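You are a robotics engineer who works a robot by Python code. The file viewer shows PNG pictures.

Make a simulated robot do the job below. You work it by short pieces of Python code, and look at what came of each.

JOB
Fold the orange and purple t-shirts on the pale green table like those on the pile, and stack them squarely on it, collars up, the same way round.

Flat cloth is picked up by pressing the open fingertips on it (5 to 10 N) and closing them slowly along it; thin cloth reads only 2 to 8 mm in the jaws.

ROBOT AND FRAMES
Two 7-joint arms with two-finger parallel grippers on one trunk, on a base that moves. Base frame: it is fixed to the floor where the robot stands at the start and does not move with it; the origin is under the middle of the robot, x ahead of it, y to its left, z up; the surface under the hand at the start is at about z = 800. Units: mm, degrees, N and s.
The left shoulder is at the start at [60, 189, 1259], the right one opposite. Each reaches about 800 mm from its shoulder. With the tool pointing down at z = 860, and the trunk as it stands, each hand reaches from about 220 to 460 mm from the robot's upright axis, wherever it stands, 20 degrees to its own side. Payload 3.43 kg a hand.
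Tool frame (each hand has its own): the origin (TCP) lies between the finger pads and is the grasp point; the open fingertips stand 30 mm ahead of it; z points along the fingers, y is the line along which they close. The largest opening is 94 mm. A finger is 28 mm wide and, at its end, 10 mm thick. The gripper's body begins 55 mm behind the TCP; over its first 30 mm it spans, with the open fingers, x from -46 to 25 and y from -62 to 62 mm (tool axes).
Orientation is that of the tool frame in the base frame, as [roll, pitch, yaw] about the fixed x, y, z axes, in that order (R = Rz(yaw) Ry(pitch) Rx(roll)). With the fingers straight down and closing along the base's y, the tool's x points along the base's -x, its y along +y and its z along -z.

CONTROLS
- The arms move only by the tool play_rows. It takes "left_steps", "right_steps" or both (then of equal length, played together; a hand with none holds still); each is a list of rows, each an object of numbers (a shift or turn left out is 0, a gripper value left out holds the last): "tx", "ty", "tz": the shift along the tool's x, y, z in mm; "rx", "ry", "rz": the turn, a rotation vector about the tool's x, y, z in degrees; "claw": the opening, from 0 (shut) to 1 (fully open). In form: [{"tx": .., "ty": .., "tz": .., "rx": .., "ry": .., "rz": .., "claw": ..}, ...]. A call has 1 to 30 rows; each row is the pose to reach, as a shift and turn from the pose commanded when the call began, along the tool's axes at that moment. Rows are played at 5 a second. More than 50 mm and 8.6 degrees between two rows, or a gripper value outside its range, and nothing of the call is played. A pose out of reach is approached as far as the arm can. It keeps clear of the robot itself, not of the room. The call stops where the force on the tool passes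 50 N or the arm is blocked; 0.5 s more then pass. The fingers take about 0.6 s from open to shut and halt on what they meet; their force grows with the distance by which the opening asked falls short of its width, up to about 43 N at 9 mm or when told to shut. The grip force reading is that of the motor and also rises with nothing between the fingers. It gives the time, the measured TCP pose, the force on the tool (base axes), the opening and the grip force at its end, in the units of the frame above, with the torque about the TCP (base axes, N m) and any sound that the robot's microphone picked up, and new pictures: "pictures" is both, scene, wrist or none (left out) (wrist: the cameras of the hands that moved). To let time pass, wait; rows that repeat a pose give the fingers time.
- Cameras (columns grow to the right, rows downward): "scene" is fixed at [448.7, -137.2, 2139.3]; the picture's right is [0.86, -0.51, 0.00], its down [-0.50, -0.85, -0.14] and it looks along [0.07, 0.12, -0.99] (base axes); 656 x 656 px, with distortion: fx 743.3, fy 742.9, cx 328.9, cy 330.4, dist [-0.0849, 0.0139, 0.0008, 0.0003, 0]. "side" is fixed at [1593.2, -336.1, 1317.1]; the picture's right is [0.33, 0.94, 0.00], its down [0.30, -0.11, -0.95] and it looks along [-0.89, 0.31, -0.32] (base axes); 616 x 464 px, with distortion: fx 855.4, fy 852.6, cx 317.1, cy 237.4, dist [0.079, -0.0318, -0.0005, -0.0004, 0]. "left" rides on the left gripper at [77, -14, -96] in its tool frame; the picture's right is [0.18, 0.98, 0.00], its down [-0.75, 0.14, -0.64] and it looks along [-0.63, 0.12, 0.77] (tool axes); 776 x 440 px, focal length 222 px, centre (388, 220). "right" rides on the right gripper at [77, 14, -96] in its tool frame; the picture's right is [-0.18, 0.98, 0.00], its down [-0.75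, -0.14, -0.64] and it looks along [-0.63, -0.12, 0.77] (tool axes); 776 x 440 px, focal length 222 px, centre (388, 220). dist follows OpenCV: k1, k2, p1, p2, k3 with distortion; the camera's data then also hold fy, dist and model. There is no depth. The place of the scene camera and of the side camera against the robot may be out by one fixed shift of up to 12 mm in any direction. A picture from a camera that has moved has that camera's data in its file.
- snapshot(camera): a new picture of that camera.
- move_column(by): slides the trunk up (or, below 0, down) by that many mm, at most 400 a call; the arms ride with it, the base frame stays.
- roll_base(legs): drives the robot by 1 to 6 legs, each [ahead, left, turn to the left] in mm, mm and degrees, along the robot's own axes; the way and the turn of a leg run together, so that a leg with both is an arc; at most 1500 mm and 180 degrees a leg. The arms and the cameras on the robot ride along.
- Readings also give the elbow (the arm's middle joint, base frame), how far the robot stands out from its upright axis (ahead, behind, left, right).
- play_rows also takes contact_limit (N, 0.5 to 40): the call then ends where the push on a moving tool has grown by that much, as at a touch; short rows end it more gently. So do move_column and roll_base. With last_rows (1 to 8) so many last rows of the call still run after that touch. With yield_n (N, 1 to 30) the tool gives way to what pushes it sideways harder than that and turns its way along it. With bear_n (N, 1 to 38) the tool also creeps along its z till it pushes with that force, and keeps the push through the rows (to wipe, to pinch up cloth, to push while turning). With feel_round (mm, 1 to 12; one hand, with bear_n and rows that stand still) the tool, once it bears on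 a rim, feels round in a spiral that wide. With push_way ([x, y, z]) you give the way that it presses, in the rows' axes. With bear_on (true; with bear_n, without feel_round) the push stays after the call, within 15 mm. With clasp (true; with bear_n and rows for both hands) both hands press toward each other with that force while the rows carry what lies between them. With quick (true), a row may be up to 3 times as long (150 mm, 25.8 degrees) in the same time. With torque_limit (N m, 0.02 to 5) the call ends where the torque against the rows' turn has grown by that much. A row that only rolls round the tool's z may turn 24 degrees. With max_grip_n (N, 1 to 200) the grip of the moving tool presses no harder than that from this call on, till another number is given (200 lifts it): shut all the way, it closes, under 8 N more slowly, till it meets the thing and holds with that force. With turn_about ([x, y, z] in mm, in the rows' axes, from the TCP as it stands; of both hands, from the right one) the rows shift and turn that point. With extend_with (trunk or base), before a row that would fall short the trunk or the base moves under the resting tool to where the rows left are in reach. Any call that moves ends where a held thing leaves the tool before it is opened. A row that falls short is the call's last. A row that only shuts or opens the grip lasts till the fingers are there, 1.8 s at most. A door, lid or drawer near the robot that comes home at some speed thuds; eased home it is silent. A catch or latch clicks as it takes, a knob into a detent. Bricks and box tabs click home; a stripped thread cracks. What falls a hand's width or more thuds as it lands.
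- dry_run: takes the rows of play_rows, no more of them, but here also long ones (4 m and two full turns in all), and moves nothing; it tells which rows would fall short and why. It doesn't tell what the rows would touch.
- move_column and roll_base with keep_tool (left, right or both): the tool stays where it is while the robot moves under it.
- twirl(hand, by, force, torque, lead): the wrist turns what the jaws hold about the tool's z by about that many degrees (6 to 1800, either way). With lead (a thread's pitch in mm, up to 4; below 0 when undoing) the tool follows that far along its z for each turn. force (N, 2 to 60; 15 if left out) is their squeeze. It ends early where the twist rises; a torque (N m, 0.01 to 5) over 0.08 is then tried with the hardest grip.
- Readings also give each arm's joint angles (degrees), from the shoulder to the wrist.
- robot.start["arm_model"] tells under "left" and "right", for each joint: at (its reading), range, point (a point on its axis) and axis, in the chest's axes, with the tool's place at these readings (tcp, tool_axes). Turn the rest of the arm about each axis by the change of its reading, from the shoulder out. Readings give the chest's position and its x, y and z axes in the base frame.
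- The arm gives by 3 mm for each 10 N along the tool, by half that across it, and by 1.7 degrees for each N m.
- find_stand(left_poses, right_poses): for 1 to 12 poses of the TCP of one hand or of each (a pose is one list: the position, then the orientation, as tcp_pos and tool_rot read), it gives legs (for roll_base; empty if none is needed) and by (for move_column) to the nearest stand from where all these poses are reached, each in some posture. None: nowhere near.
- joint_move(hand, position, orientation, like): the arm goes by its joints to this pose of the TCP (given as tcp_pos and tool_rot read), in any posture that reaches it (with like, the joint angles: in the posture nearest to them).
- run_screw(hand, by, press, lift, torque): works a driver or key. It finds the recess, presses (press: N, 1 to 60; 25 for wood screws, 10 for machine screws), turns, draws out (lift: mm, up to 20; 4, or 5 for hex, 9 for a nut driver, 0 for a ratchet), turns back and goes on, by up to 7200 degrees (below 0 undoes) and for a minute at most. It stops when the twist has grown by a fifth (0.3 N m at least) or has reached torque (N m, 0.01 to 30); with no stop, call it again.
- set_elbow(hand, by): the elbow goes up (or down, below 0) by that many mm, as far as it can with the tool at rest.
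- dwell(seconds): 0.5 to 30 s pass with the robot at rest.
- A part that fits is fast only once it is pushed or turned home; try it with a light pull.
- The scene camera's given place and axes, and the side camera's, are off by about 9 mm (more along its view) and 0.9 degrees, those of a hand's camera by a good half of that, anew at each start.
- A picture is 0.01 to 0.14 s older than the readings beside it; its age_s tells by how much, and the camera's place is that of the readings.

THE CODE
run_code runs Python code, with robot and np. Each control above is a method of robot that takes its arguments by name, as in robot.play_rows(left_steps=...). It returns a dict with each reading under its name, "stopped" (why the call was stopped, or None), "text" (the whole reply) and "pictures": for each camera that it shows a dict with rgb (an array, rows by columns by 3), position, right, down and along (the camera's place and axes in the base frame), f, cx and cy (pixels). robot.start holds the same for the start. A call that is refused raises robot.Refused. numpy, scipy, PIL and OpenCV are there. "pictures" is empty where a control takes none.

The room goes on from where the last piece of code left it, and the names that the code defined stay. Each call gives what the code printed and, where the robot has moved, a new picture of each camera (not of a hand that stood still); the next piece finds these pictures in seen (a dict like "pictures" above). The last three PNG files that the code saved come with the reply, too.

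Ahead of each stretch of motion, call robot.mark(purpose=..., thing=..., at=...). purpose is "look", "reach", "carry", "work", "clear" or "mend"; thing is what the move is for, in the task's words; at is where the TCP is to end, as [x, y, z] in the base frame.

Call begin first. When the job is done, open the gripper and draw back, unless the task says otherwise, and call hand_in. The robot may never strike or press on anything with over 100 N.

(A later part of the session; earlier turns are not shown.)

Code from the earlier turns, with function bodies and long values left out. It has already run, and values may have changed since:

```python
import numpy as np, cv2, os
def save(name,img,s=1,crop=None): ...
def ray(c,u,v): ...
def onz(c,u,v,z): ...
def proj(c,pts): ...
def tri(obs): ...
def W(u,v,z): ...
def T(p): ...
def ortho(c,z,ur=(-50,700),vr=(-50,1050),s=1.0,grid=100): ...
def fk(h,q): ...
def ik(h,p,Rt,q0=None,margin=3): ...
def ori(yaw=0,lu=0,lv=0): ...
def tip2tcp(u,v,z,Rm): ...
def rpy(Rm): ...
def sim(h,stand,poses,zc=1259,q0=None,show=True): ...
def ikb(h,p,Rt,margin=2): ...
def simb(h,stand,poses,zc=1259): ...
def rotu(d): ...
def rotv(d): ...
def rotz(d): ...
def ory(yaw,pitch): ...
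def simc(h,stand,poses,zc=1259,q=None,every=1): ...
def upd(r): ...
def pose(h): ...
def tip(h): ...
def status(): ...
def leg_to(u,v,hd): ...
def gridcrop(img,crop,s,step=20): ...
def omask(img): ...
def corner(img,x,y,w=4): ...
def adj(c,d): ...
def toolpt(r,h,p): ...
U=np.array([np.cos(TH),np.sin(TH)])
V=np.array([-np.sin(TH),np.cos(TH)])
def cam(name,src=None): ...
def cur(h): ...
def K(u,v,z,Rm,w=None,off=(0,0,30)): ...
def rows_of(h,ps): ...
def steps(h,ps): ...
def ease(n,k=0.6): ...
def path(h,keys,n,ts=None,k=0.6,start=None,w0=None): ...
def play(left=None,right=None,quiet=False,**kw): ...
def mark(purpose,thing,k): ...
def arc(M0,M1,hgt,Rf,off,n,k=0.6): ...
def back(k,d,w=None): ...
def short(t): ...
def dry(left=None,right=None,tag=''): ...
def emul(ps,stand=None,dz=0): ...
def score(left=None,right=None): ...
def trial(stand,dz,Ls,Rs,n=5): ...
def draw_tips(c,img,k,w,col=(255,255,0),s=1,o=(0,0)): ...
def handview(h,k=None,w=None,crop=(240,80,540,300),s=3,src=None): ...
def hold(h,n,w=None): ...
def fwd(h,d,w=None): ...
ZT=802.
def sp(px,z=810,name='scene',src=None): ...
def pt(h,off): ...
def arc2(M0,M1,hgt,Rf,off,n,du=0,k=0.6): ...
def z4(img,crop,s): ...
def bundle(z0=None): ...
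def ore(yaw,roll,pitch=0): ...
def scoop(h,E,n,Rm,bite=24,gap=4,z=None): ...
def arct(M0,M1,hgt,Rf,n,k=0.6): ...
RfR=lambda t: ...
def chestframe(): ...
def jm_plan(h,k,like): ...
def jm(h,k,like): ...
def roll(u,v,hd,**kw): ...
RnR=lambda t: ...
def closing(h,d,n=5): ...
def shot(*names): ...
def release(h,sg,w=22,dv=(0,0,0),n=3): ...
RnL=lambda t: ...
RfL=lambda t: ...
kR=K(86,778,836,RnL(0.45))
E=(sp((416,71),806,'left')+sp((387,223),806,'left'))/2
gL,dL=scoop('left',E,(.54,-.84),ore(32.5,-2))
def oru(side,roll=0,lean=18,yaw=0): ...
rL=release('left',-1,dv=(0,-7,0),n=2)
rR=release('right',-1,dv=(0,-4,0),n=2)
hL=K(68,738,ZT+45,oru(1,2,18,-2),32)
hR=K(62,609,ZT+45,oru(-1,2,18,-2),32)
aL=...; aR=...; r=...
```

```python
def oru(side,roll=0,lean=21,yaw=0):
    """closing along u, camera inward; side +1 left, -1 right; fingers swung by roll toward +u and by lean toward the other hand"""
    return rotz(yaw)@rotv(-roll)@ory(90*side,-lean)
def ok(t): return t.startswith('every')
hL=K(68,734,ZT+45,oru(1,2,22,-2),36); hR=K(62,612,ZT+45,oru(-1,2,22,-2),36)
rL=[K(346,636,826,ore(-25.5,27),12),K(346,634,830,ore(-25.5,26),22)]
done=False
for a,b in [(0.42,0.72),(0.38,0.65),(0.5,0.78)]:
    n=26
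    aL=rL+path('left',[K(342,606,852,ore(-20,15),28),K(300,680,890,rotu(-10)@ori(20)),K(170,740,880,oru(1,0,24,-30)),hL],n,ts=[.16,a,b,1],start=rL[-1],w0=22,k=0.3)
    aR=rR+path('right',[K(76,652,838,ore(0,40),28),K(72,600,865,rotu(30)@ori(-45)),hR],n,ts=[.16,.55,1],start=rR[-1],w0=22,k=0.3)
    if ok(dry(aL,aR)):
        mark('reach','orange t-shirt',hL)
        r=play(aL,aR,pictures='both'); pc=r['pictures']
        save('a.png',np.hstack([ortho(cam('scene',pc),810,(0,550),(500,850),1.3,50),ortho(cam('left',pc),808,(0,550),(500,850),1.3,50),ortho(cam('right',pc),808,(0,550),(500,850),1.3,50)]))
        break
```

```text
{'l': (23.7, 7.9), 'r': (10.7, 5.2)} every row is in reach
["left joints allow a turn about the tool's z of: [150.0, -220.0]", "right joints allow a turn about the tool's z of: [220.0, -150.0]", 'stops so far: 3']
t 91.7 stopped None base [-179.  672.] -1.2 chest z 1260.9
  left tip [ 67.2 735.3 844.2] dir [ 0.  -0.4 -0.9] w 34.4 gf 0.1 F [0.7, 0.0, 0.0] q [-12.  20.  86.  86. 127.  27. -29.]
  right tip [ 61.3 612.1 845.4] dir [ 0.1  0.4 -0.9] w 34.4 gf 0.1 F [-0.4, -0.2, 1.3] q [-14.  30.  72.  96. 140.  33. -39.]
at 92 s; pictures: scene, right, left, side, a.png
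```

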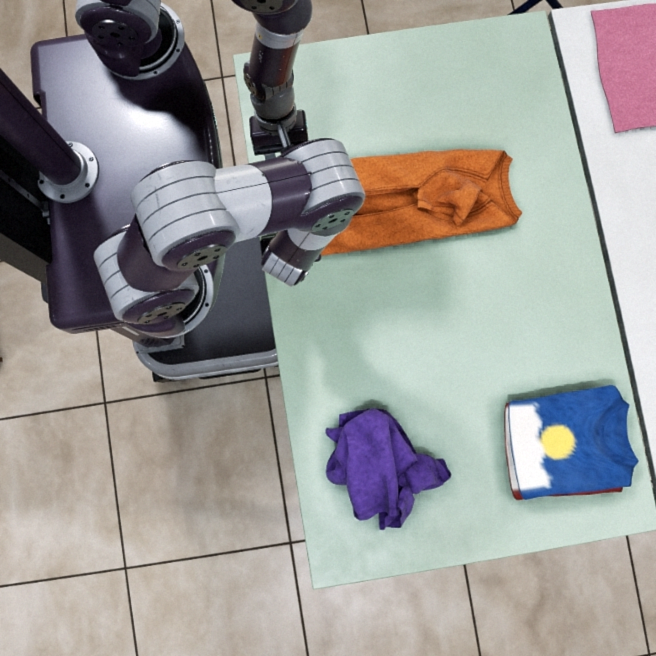

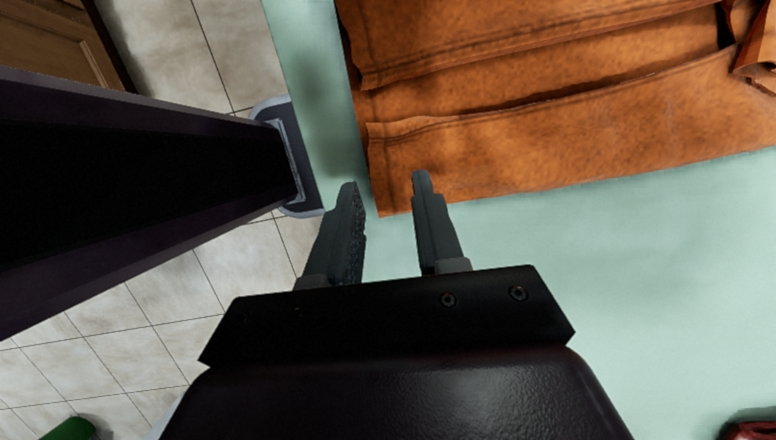

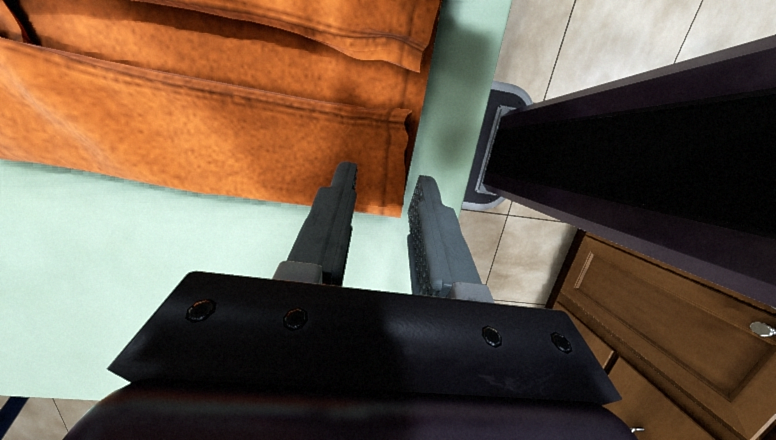

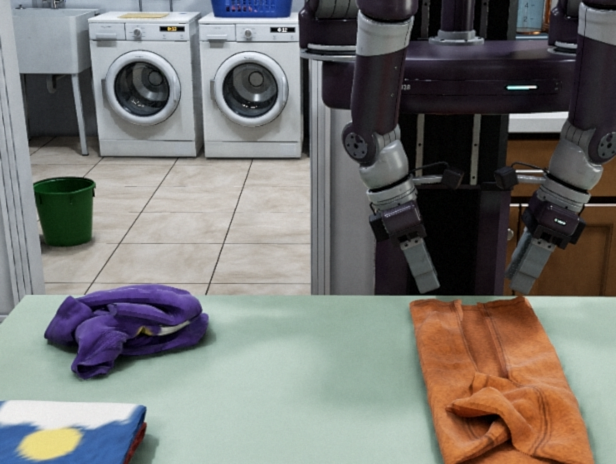

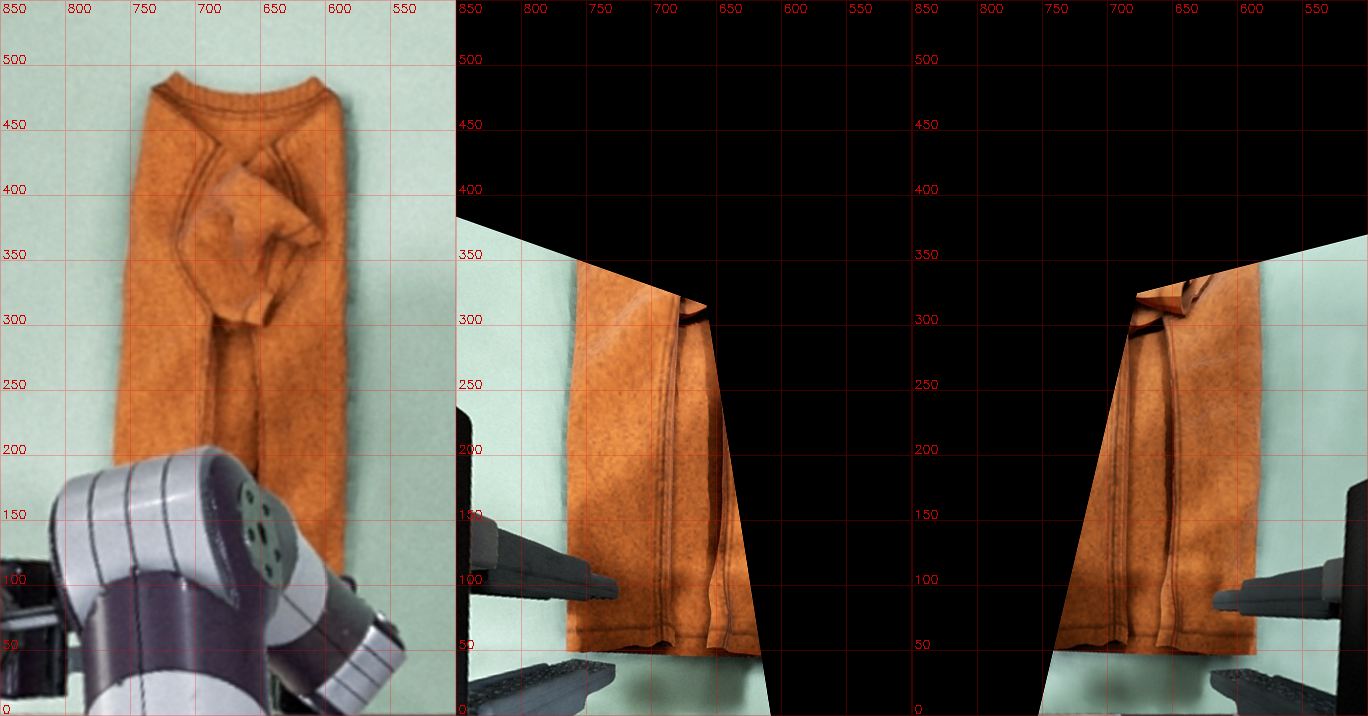

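```python
gL,dL=scoop('left',(49,740),(1,-.02),oru(1,4,22,-1),bite=32,z=806.5); gR,dR=scoop('right',(47,610),(1,-.02),oru(-1,4,22,-1),bite=32,z=809.5)
aL=path('left',[back(gL,20),back(gL,3)],5); aR=path('right',[back(gR,20),back(gR,3)],5)
p1L=path('left',[K(125,738,868,oru(1,2,22,-1)),K(190,736,930,oru(1,0,22,-2))],9,start=gL); p1R=path('right',[K(123,608,870,oru(-1,2,22,-1)),K(188,606,932,oru(-1,0,22,-2))],9,start=gR)
t1=dry(aL+p1L,aR+p1R)
for roll_ in (-10,-18):
    e=lambda ps: emul(ps,(-15,668,-1.2))
    p2L=e([K(400,729,895,oru(1,roll_/2,22,-3)),K(452,727,830,oru(1,roll_,22,-3))]); p2R=e([K(398,599,895,oru(-1,roll_/2,22,-3)),K(450,597,832,oru(-1,roll_,22,-3))])
    print(roll_,score(aL+p1L+path('left',p2L,10,start=p1L[-1]),aR+p1R+path('right',p2R,10,start=p1R[-1])))
if ok(t1):
    mark('reach','orange t-shirt',gL)
    r=play(aL,aR,quiet=True)
    if not r['stopped']:
        r=play(hold('left',4),hold('right',4),bear_n=6.5)
        if min(r['left_wrist_force'][2],r['right_wrist_force'][2])>3.5:
            mark('work','orange t-shirt',pose('left'))
            r=play(closing('left',dL,6),closing('right',dR,6),bear_n=6)
```

```text
{'l': (25.7, 0.9), 'r': (25.6, 0.9)} every row is in reach
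-10 OK
-18 OK
["left joints allow a turn about the tool's z of: [130.0, -230.0]", "right joints allow a turn about the tool's z of: [230.0, -140.0]", 'stops so far: 3']
left off by 5.0
right off by 4.9
["left joints allow a turn about the tool's z of: [130.0, -230.0]", "right joints allow a turn about the tool's z of: [220.0, -140.0]", 'stops so far: 3']
t 94.3 stopped None base [-179.  672.] -1.2 chest z 1255.9
  left tip [ 61.7 741.4 804.3] dir [ 0.1 -0.4 -0.9] w 34.4 gf 0.1 F [1.5, 2.5, 7.4] q [-11.  30.  85.  80. 137.  31. -41.]
  right tip [ 60.2 609.8 807.6] dir [ 0.1  0.4 -0.9] w 34.4 gf 0.2 F [-0.8, -0.3, 2.7] q [-14.  36.  76.  88. 144.  36. -44.]
at 94 s; pictures: scene, right, left, side
```

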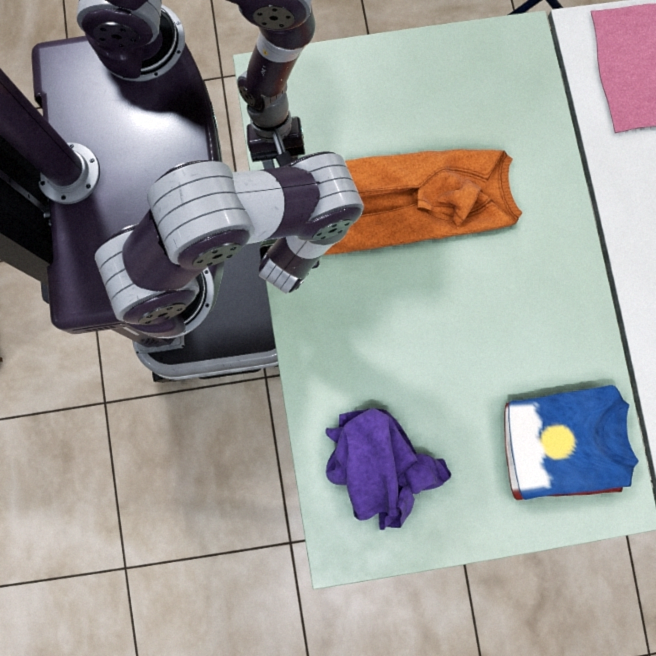

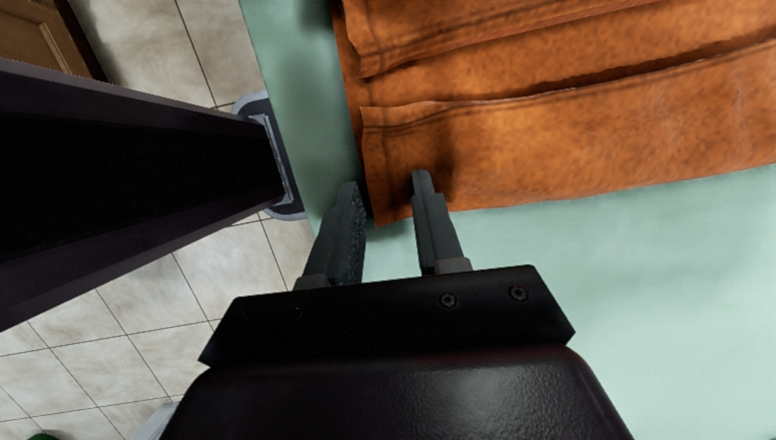

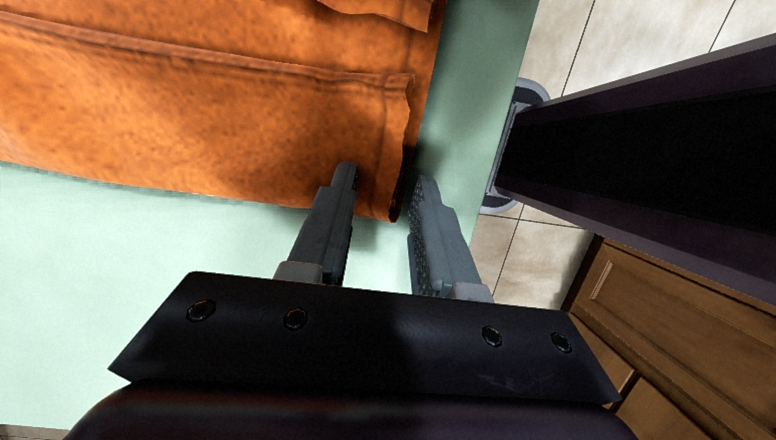

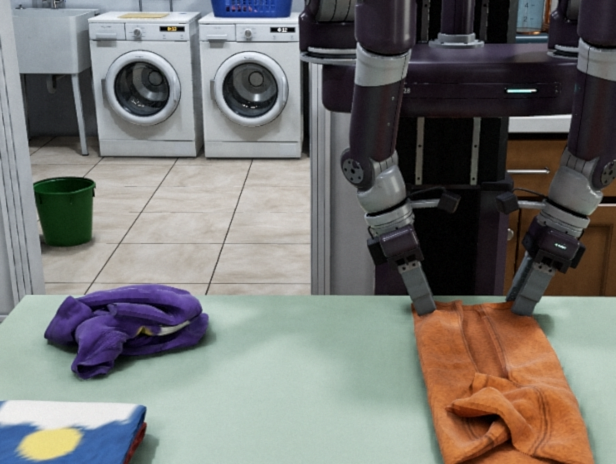

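```python
mark('work','orange t-shirt',pose('left'))
r=play(hold('left',3,36)+closing('left',dL,6),hold('right',3,36)+closing('right',dR,6),bear_n=6.5)
if min(r['left_width'],r['right_width'])>2.5:
    p1L=path('left',[K(122,739,868,oru(1,2,22,-1)),K(190,736,930,oru(1,0,22,-2))],10); p1R=path('right',[K(120,609,870,oru(-1,2,22,-1)),K(188,606,932,oru(-1,0,22,-2))],10)
    mark('work','orange t-shirt',p1L[-1])
    r=play(p1L,p1R)
```

```text
["left joints allow a turn about the tool's z of: [140.0, -230.0]", "right joints allow a turn about the tool's z of: [220.0, -140.0]", 'stops so far: 3']
t 96.5 stopped None base [-179.  672.] -1.2 chest z 1256.0
  left tip [ 77.4 741.  804.3] dir [ 0.1 -0.4 -0.9] w 2.9 gf 43.0 F [-1.3, 0.4, 5.7] q [-10.  32.  83.  80. 134.  30. -38.]
  right tip [ 75.8 609.6 807.9] dir [ 0.1  0.4 -0.9] w 8.4 gf 7.2 F [-1.8, 1.0, 6.9] q [-13.  37.  74.  87. 141.  34. -42.]
["left joints allow a turn about the tool's z of: [230.0, -170.0]", "right joints allow a turn about the tool's z of: [170.0, -230.0]", 'stops so far: 3']
t 99.1 stopped None base [-179.  672.] -1.2 chest z 1255.9
  left tip [190.5 734.7 929.5] dir [-0.  -0.4 -0.9] w 2.9 gf 42.8 F [0.3, 0.3, -0.4] q [ -6.  35.  32. 108.  85.  22.  11.]
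  right tip [188.5 605.6 930.9] dir [ 0.   0.4 -0.9] w 7.9 gf 5.8 F [-0.2, -0.2, 1.1] q [ -7.  38.  27. 112.  90.  22.   9.]
at 99 s; pictures: scene, right, left, side
```

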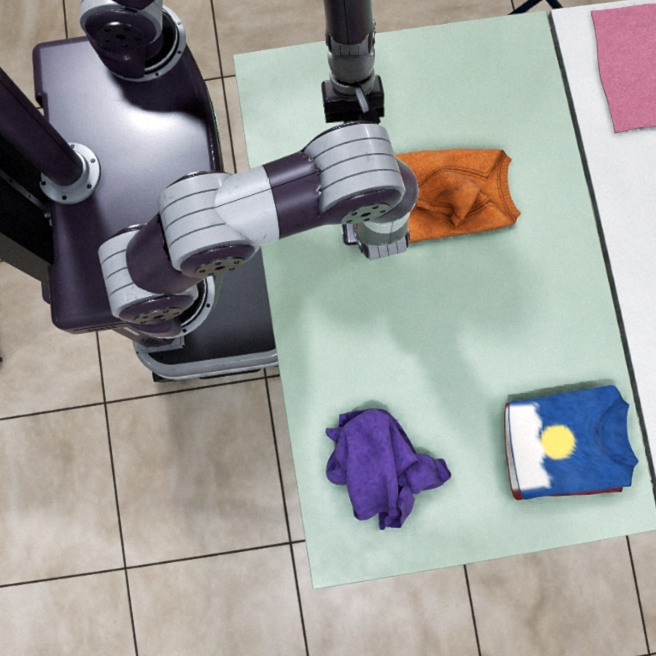

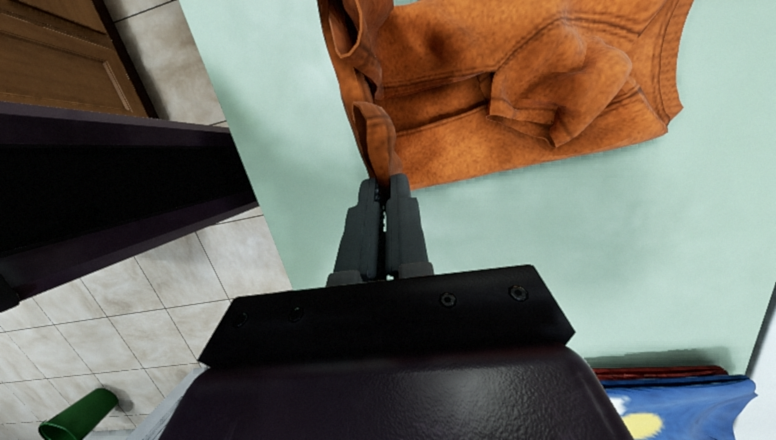

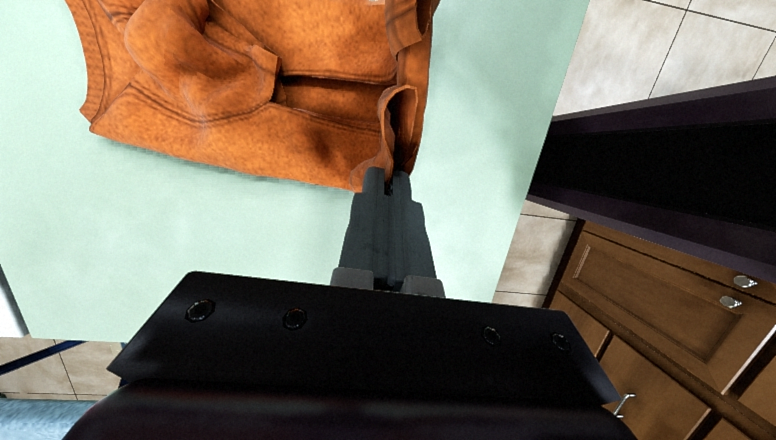

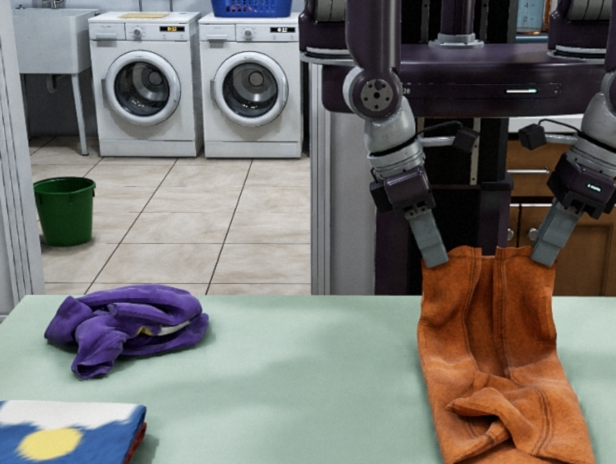

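```python
mark('work','orange t-shirt',K(450,727,832,oru(1,-18,22,-3)))
r=roll(-15,668,-1.2); status()
if not r['stopped']:
    p2L=path('left',[K(402,729,892,oru(1,-9,22,-3)),K(448,727,836,oru(1,-18,22,-3))],9); p2R=path('right',[K(399,600,894,oru(-1,-9,22,-3)),K(443,598,839,oru(-1,-18,22,-3))],9)
    if ok(dry(p2L,p2R)):
        r=play(p2L,p2R,pictures='both'); pc=r['pictures']
        save('a.png',np.hstack([ortho(cam(n,pc),815,(200,550),(530,820),1.6,50) for n in('scene','left','right')]))
```

```text
t 101.3 stopped None base [-13. 671.] -1.1 chest z 1255.7
  left tip [355.4 731.6 928.9] dir [-0.  -0.4 -0.9] w 2.9 gf 43.1 F [0.4, 0.3, -0.4] q [ -6.  36.  32. 108.  84.  22.  12.]
  right tip [353.2 601.6 930.7] dir [ 0.   0.4 -0.9] w 7.9 gf 5.4 F [-0.1, -0.3, 1.3] q [ -7.  38.  27. 112.  91.  22.   9.]
 {'l': (19.7, 2.8), 'r': (19.3, 2.8)} every row is in reach
["left joints allow a turn about the tool's z of: [240.0, -100.0]", "right joints allow a turn about the tool's z of: [100.0, -240.0]", 'stops so far: 3']
t 104.2 stopped None base [-13. 671.] -1.1 chest z 1256.1
  left tip [447.5 727.1 835.9] dir [-0.3 -0.4 -0.9] w 2.9 gf 43.0 F [0.3, 0.2, -0.4] q [-5. 80.  1. 72. 32. 48. 70.]
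  right tip [442.9 597.2 838.7] dir [-0.3  0.4 -0.9] w 7.9 gf 5.5 F [0.4, 0.1, 1.6] q [-4. 80. -2. 78. 35. 45. 70.]
at 105 s; pictures: scene, right, left, side, a.png
```

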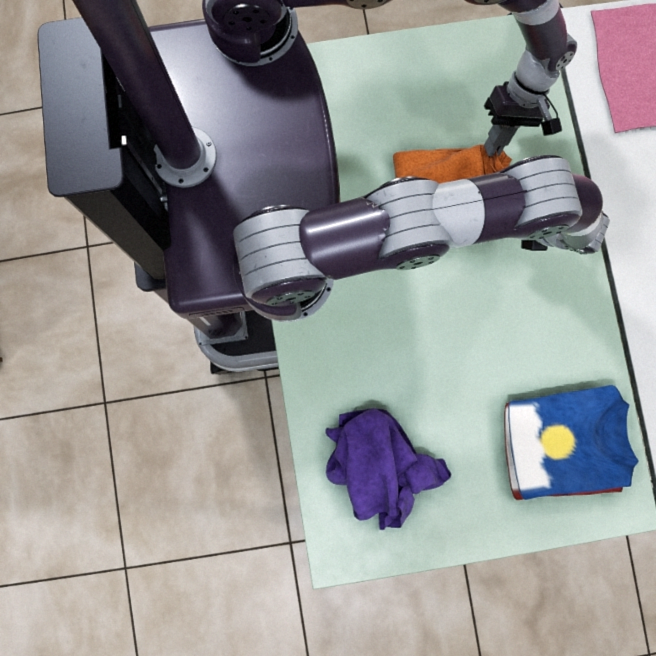

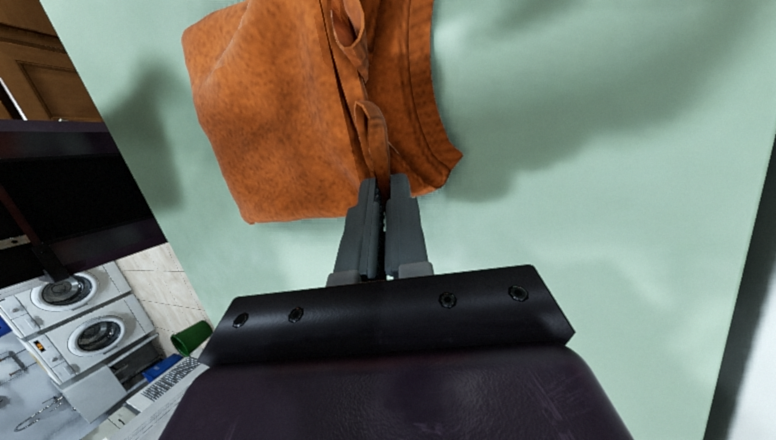

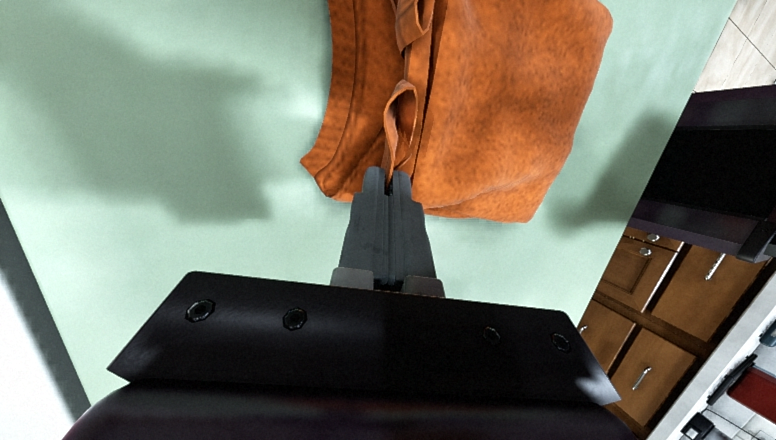

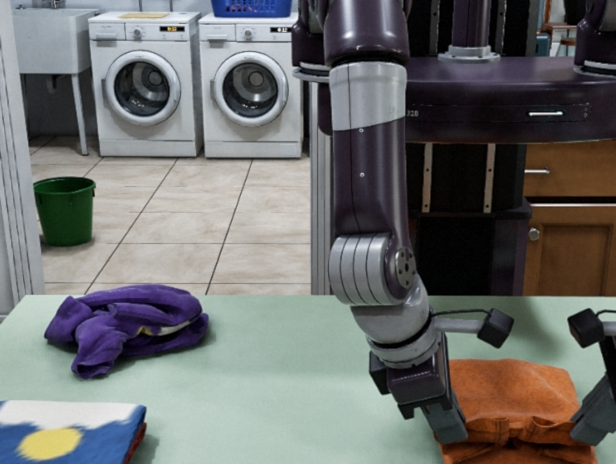

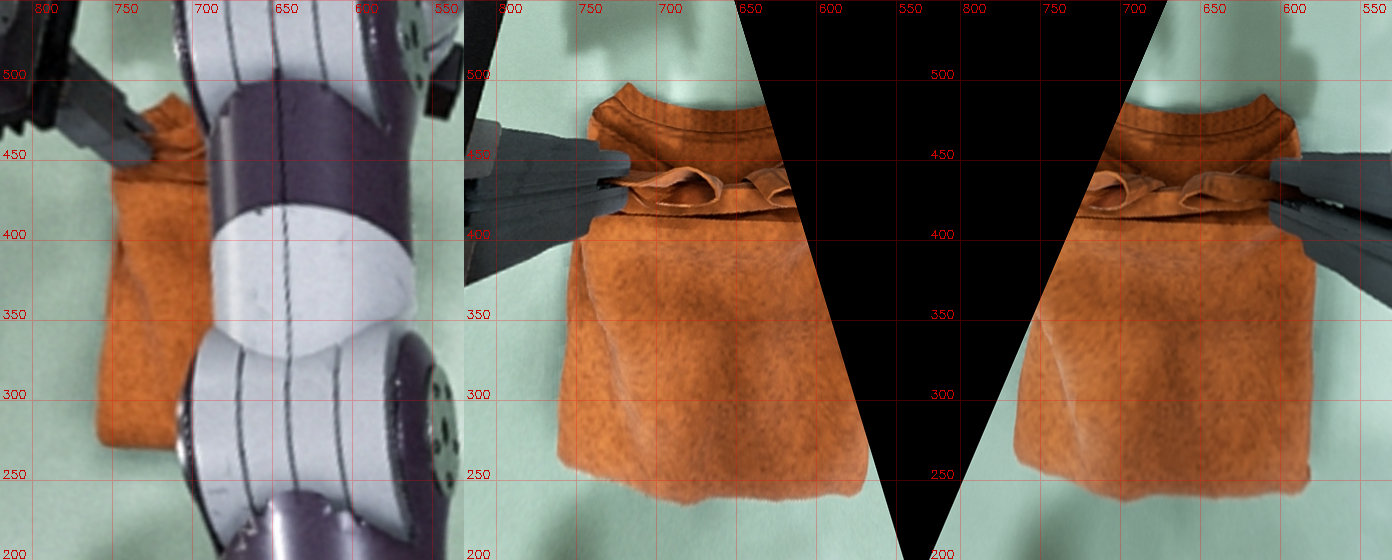

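```python
def rel_from(k,sg,w0,w=24,dv=(0,0,0),n=2):
    p,Rm=k[:2]; d=np.r_[dv[0]*U+dv[1]*V,dv[2]]
    return [(p-sg*Rm[:,1]*(w-w0)/2*s+d*s,Rm,w0+(w-w0)*s+(4 if s<1 else 0)) for s in np.linspace(0,1,n+1)[1:]]
eL=K(461,727,827,oru(1,-20,22,-3)); eR=K(457,597,830,oru(-1,-20,22,-3))
d1L=path('left',[eL],3); d1R=path('right',[eR],3)
rL=rel_from(eL,-1,3,26,(4,0,0)); rR=rel_from(eR,1,8,28,(4,0,0))
n=24
aL=path('left',[K(490,735,850,oru(1,-12,22,-3),34),K(450,830,900,rotu(-15)@ori(55)),K(380,880,905,rotu(-15)@ori(-20))],n,ts=[.16,.5,1],start=rL[-1],w0=26,k=0.3)
hR=K(385,668,868,ori(-93),94)
aR=path('right',[K(486,592,853,oru(-1,-12,22,-3),34),K(440,610,895,oru(-1,0,12,-3),60),hR],n,ts=[.16,.5,1],start=rR[-1],w0=28,k=0.3)
if ok(dry(d1L+rL+aL,d1R+rR+aR)):
    mark('work','orange t-shirt',eL); r=play(d1L+rL,d1R+rR,quiet=True)
    mark('reach','orange t-shirt',hR); r=play(aL,aR,pictures='both'); pc=r['pictures']
    save('a.png',np.hstack([ortho(cam(n,pc),820,(200,550),(530,820),1.6,50) for n in('scene','left','right')]))
```

```text
{'l': (20.0, 7.2), 'r': (12.0, 2.2)} every row is in reach
["left joints allow a turn about the tool's z of: [240.0, -90.0]", "right joints allow a turn about the tool's z of: [90.0, -240.0]", 'stops so far: 3']
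["left joints allow a turn about the tool's z of: [110.0, -270.0]", "right joints allow a turn about the tool's z of: [50.0, -290.0]", 'stops so far: 3']
t 115.6 stopped None base [-13. 671.] -1.1 chest z 1256.3
  left tip [378.9 879.3 905. ] dir [-0.  -0.3 -1. ] w 33.3 gf 0.1 F [0.7, 0.0, -0.4] q [ 15.  38.  35.  98.  50.  19. -82.]
  right tip [384.9 668.  867.7] dir [ 0.  0. -1.] w 93.6 gf 0.1 F [-0.1, -0.2, 0.3] q [-30.  64.  -0. 105.   1.  11. 121.]
at 116 s; pictures: scene, right, left, side, a.png
```

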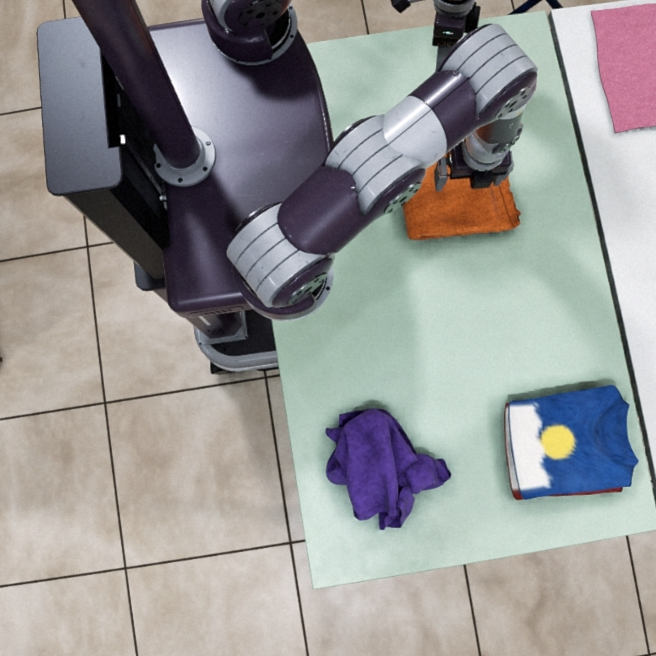

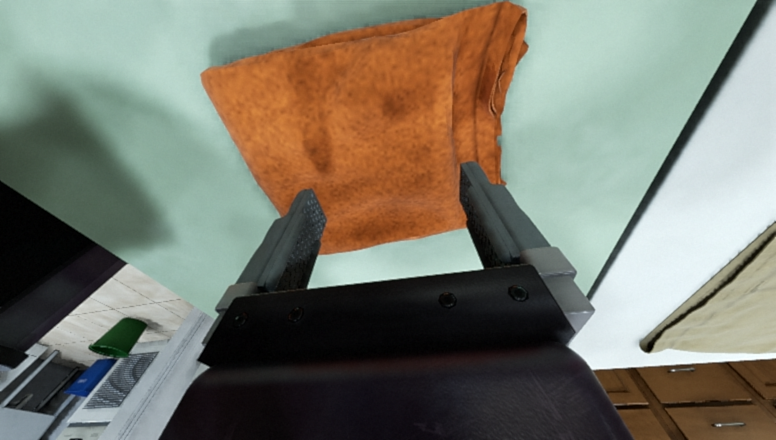

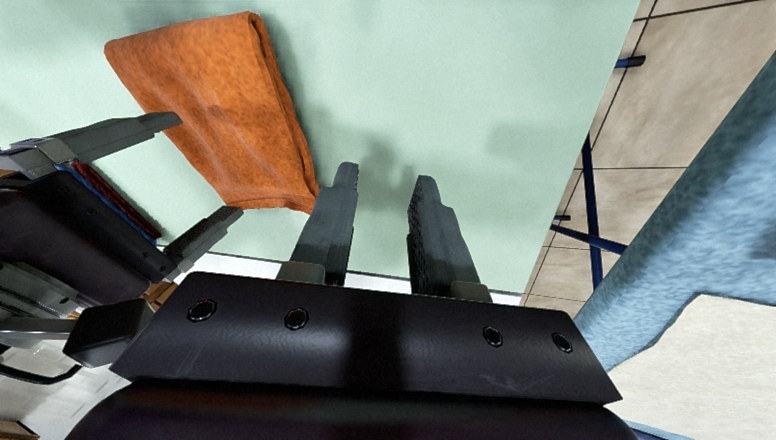

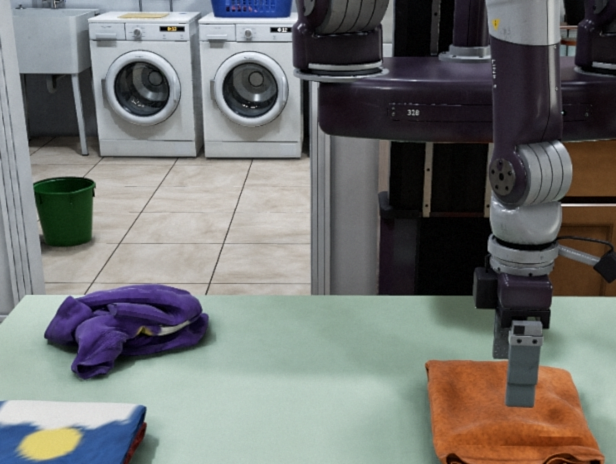

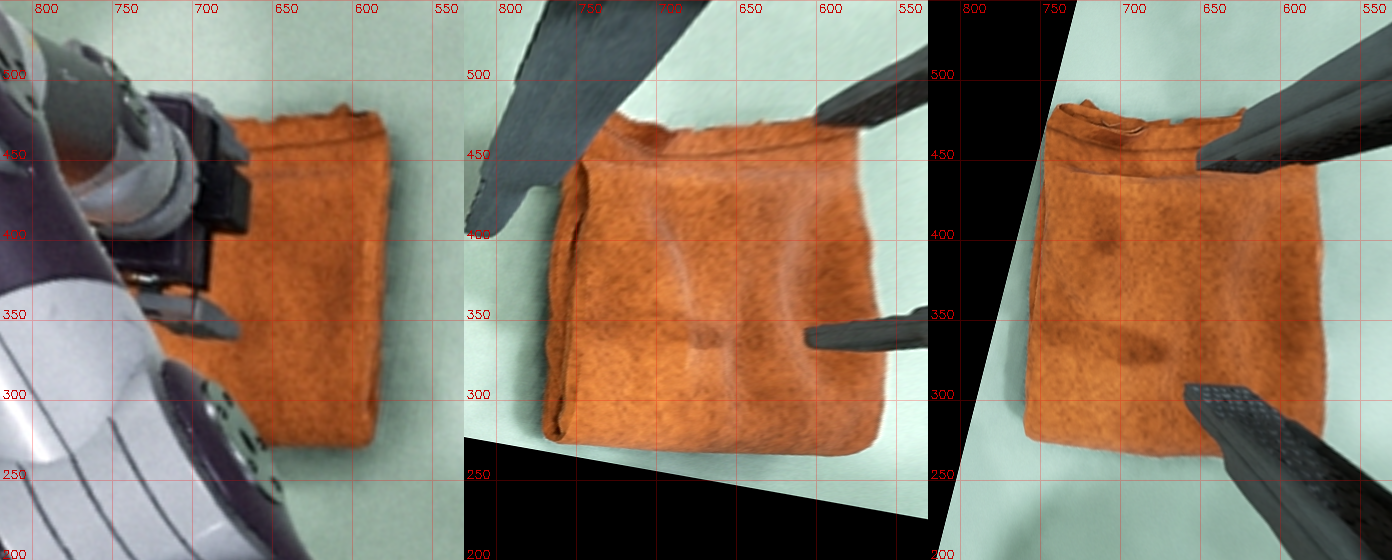

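```python
kP=K(378,668,819,ori(-93),94)
aR=path('right',[kP],5)
mark('reach','orange t-shirt',kP)
r=play(None,aR,quiet=True)
r=play(None,hold('right',4),bear_n=3.5)
z0=tip('right')[2]
if not r['stopped'] and r['right_wrist_force'][2]>2:
    tR=[K(378+25*s,668-10*s,z0,ori(-93+60*s)) for s in ease(10,0.5)]
    mark('work','orange t-shirt',tR[-1])
    r=play(None,tR,bear_n=3.5)
```

```text
["right joints allow a turn about the tool's z of: [50.0, -300.0]", 'stops so far: 3']
["right joints allow a turn about the tool's z of: [50.0, -300.0]", 'stops so far: 3']
t 118.2 stopped None base [-13. 671.] -1.1 chest z 1256.3
  left tip [379.  879.3 905.1] dir [-0.  -0.3 -1. ] w 33.3 gf 0.0 F [0.8, -0.2, -0.5] q [ 15.  38.  35.  98.  50.  19. -82.]
  right tip [377.8 668.2 817.7] dir [ 0.  0. -1.] w 93.6 gf 0.1 F [-0.4, 0.0, 1.6] q [-30.  72.   2.  99.   2.   7. 121.]
at 118 s; pictures: scene, right, side
```

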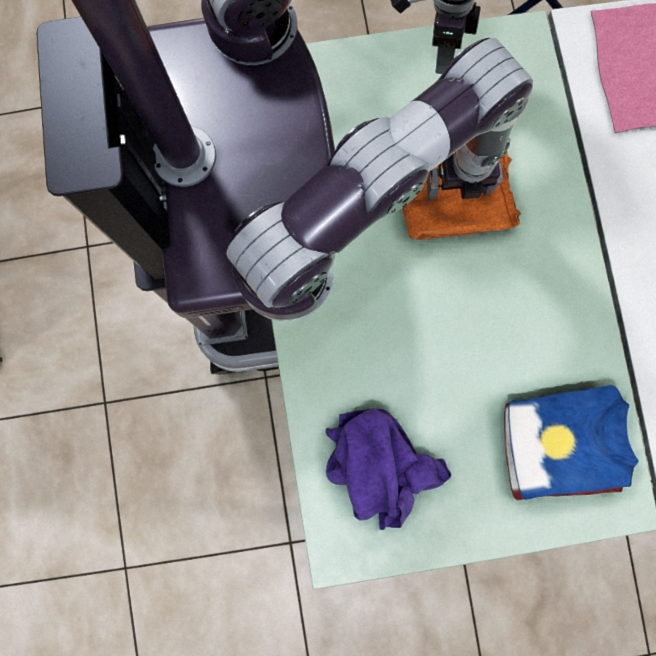

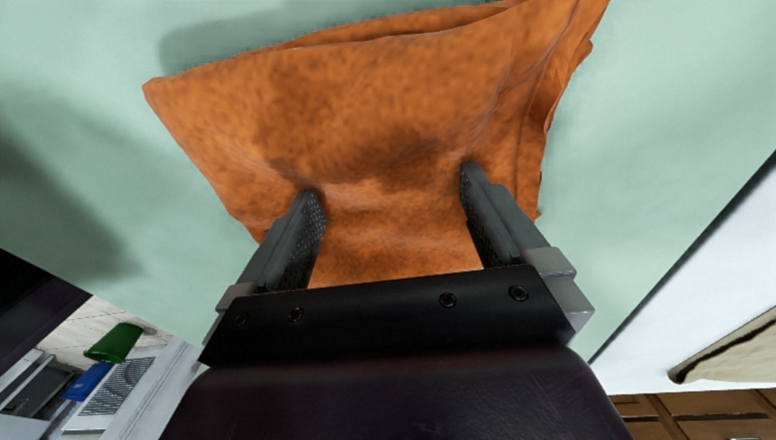

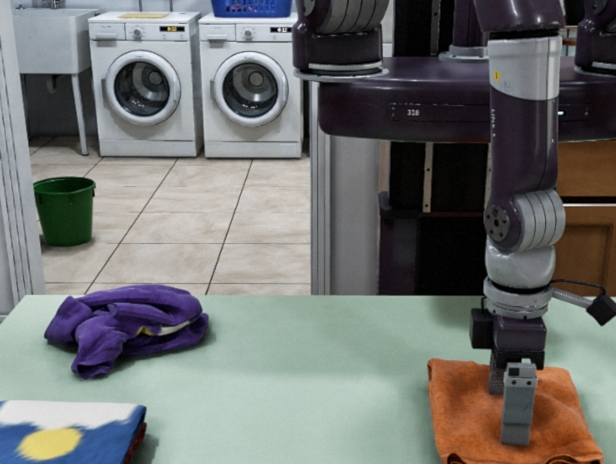

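```python
z0=tip('right')[2]
tR=[K(378,668,z0-1,ori(-93)),K(378,668,z0-2,ori(-93)),K(378,668,z0-2,ori(-93))]+[K(378+25*s,668-10*s,z0-2,ori(-93+60*s)) for s in ease(10,0.5)]
mark('work','orange t-shirt',tR[-1])
r=play(None,tR,bear_n=4)
```

```text
["right joints allow a turn about the tool's z of: [110.0, -230.0]", 'stops so far: 3']
t 121.5 stopped None base [-13. 671.] -1.1 chest z 1256.3
  left tip [379.  879.2 905.2] dir [-0.  -0.3 -1. ] w 33.3 gf 0.1 F [0.8, -0.1, -0.4] q [ 15.  38.  35.  98.  50.  19. -82.]
  right tip [402.6 658.1 813. ] dir [-0. -0. -1.] w 93.6 gf 0.0 F [-0.4, 0.3, 2.6] q [-28.  74.   2.  94.  -2.  11.  61.]
at 122 s; pictures: scene, right, side
```

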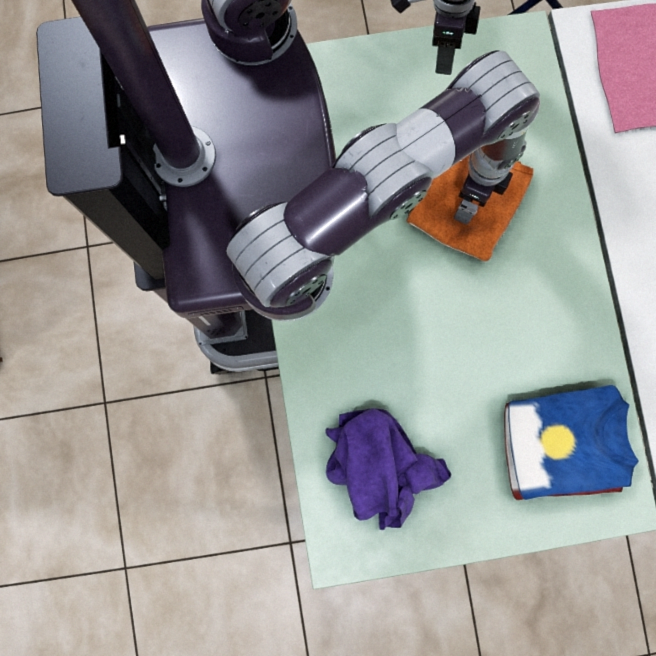

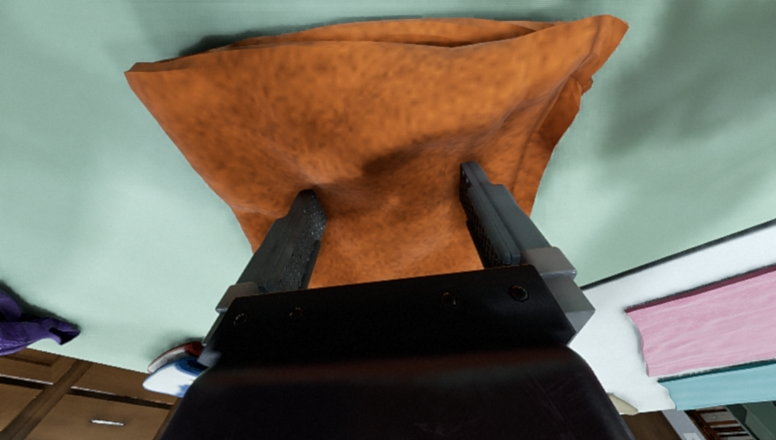

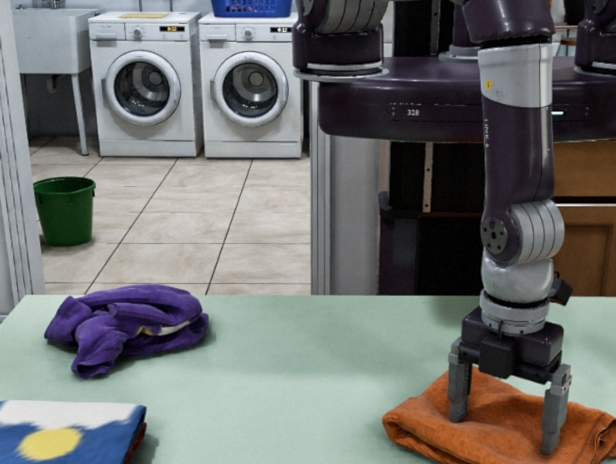

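```python
m=tip('right')
tR=[K(m[0]+(490-m[0])*s**1.5,m[1]+(655-m[1])*s,m[2],ori(-33+124*s)) for s in ease(19,0.5)]
def oro(side,roll=0,lean=14,yaw=0):
    """closing along u, camera outward"""
    return rotz(yaw)@rotv(-roll)@ory(-90*side,lean)
if ok(dry(None,tR)):
    mark('work','orange t-shirt',tR[-1])
    r=play(None,tR,bear_n=4)
    hL=K(398,716,ZT+60,oro(1,5,16),50); hR=K(398,594,ZT+60,oro(-1,5,16),50)
    m=tip('right')
    aR=path('right',[K(m[0]-3,m[1]-2,858,ori(91),94),K(440,615,880,oro(-1,3,10),70),hR],13,ts=[.25,.6,1],k=0.3)
    aL=path('left',[K(385,800,890,oro(1,3,16,35)),hL],13,ts=[.55,1],k=0.3)
    if ok(dry(aL,aR)):
        mark('reach','orange t-shirt',hR)
        r=play(aL,aR,pictures='both'); pc=r['pictures']
        save('a.png',np.hstack([ortho(cam(n,pc),812,(320,640),(510,800),1.6,50) for n in('scene','left','right')]))
```

```text
{'r': (6.8, 8.2)} every row is in reach
["right joints allow a turn about the tool's z of: [240.0, -100.0]", 'stops so far: 3']
t 129.4 stopped None base [-13. 671.] -1.1 chest z 1256.3
  left tip [378.9 879.1 905.2] dir [-0.  -0.3 -1. ] w 33.3 gf 0.0 F [0.6, -0.1, -0.5] q [ 15.  38.  35.  98.  50.  19. -82.]
  right tip [489.9 654.5 812.3] dir [ 0.  0. -1.] w 93.5 gf 0.1 F [-1.5, -0.2, 3.8] q [-22.  82.  -2.  72.  -0.  27. -69.]
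 {'l': (15.8, 6.7), 'r': (20.5, 2.6)} every row is in reach
["left joints allow a turn about the tool's z of: [60.0, -360.0]", "right joints allow a turn about the tool's z of: [360.0, -50.0]", 'stops so far: 3']
t 133.3 stopped None base [-13. 671.] -1.1 chest z 1256.1
  left tip [398.1 715.4 862.1] dir [ 0.1 -0.3 -1. ] w 49.6 gf 0.1 F [0.3, 0.2, -0.3] q [ -12.   26.   74.   62.   59.   17. -134.]
  right tip [398.5 593.1 861.4] dir [ 0.1  0.3 -1. ] w 49.9 gf 0.2 F [-0.5, -0.6, 0.9] q [  -9.   39.   50.   81.   80.   16. -162.]
at 133 s; pictures: scene, right, left, side, a.png
```

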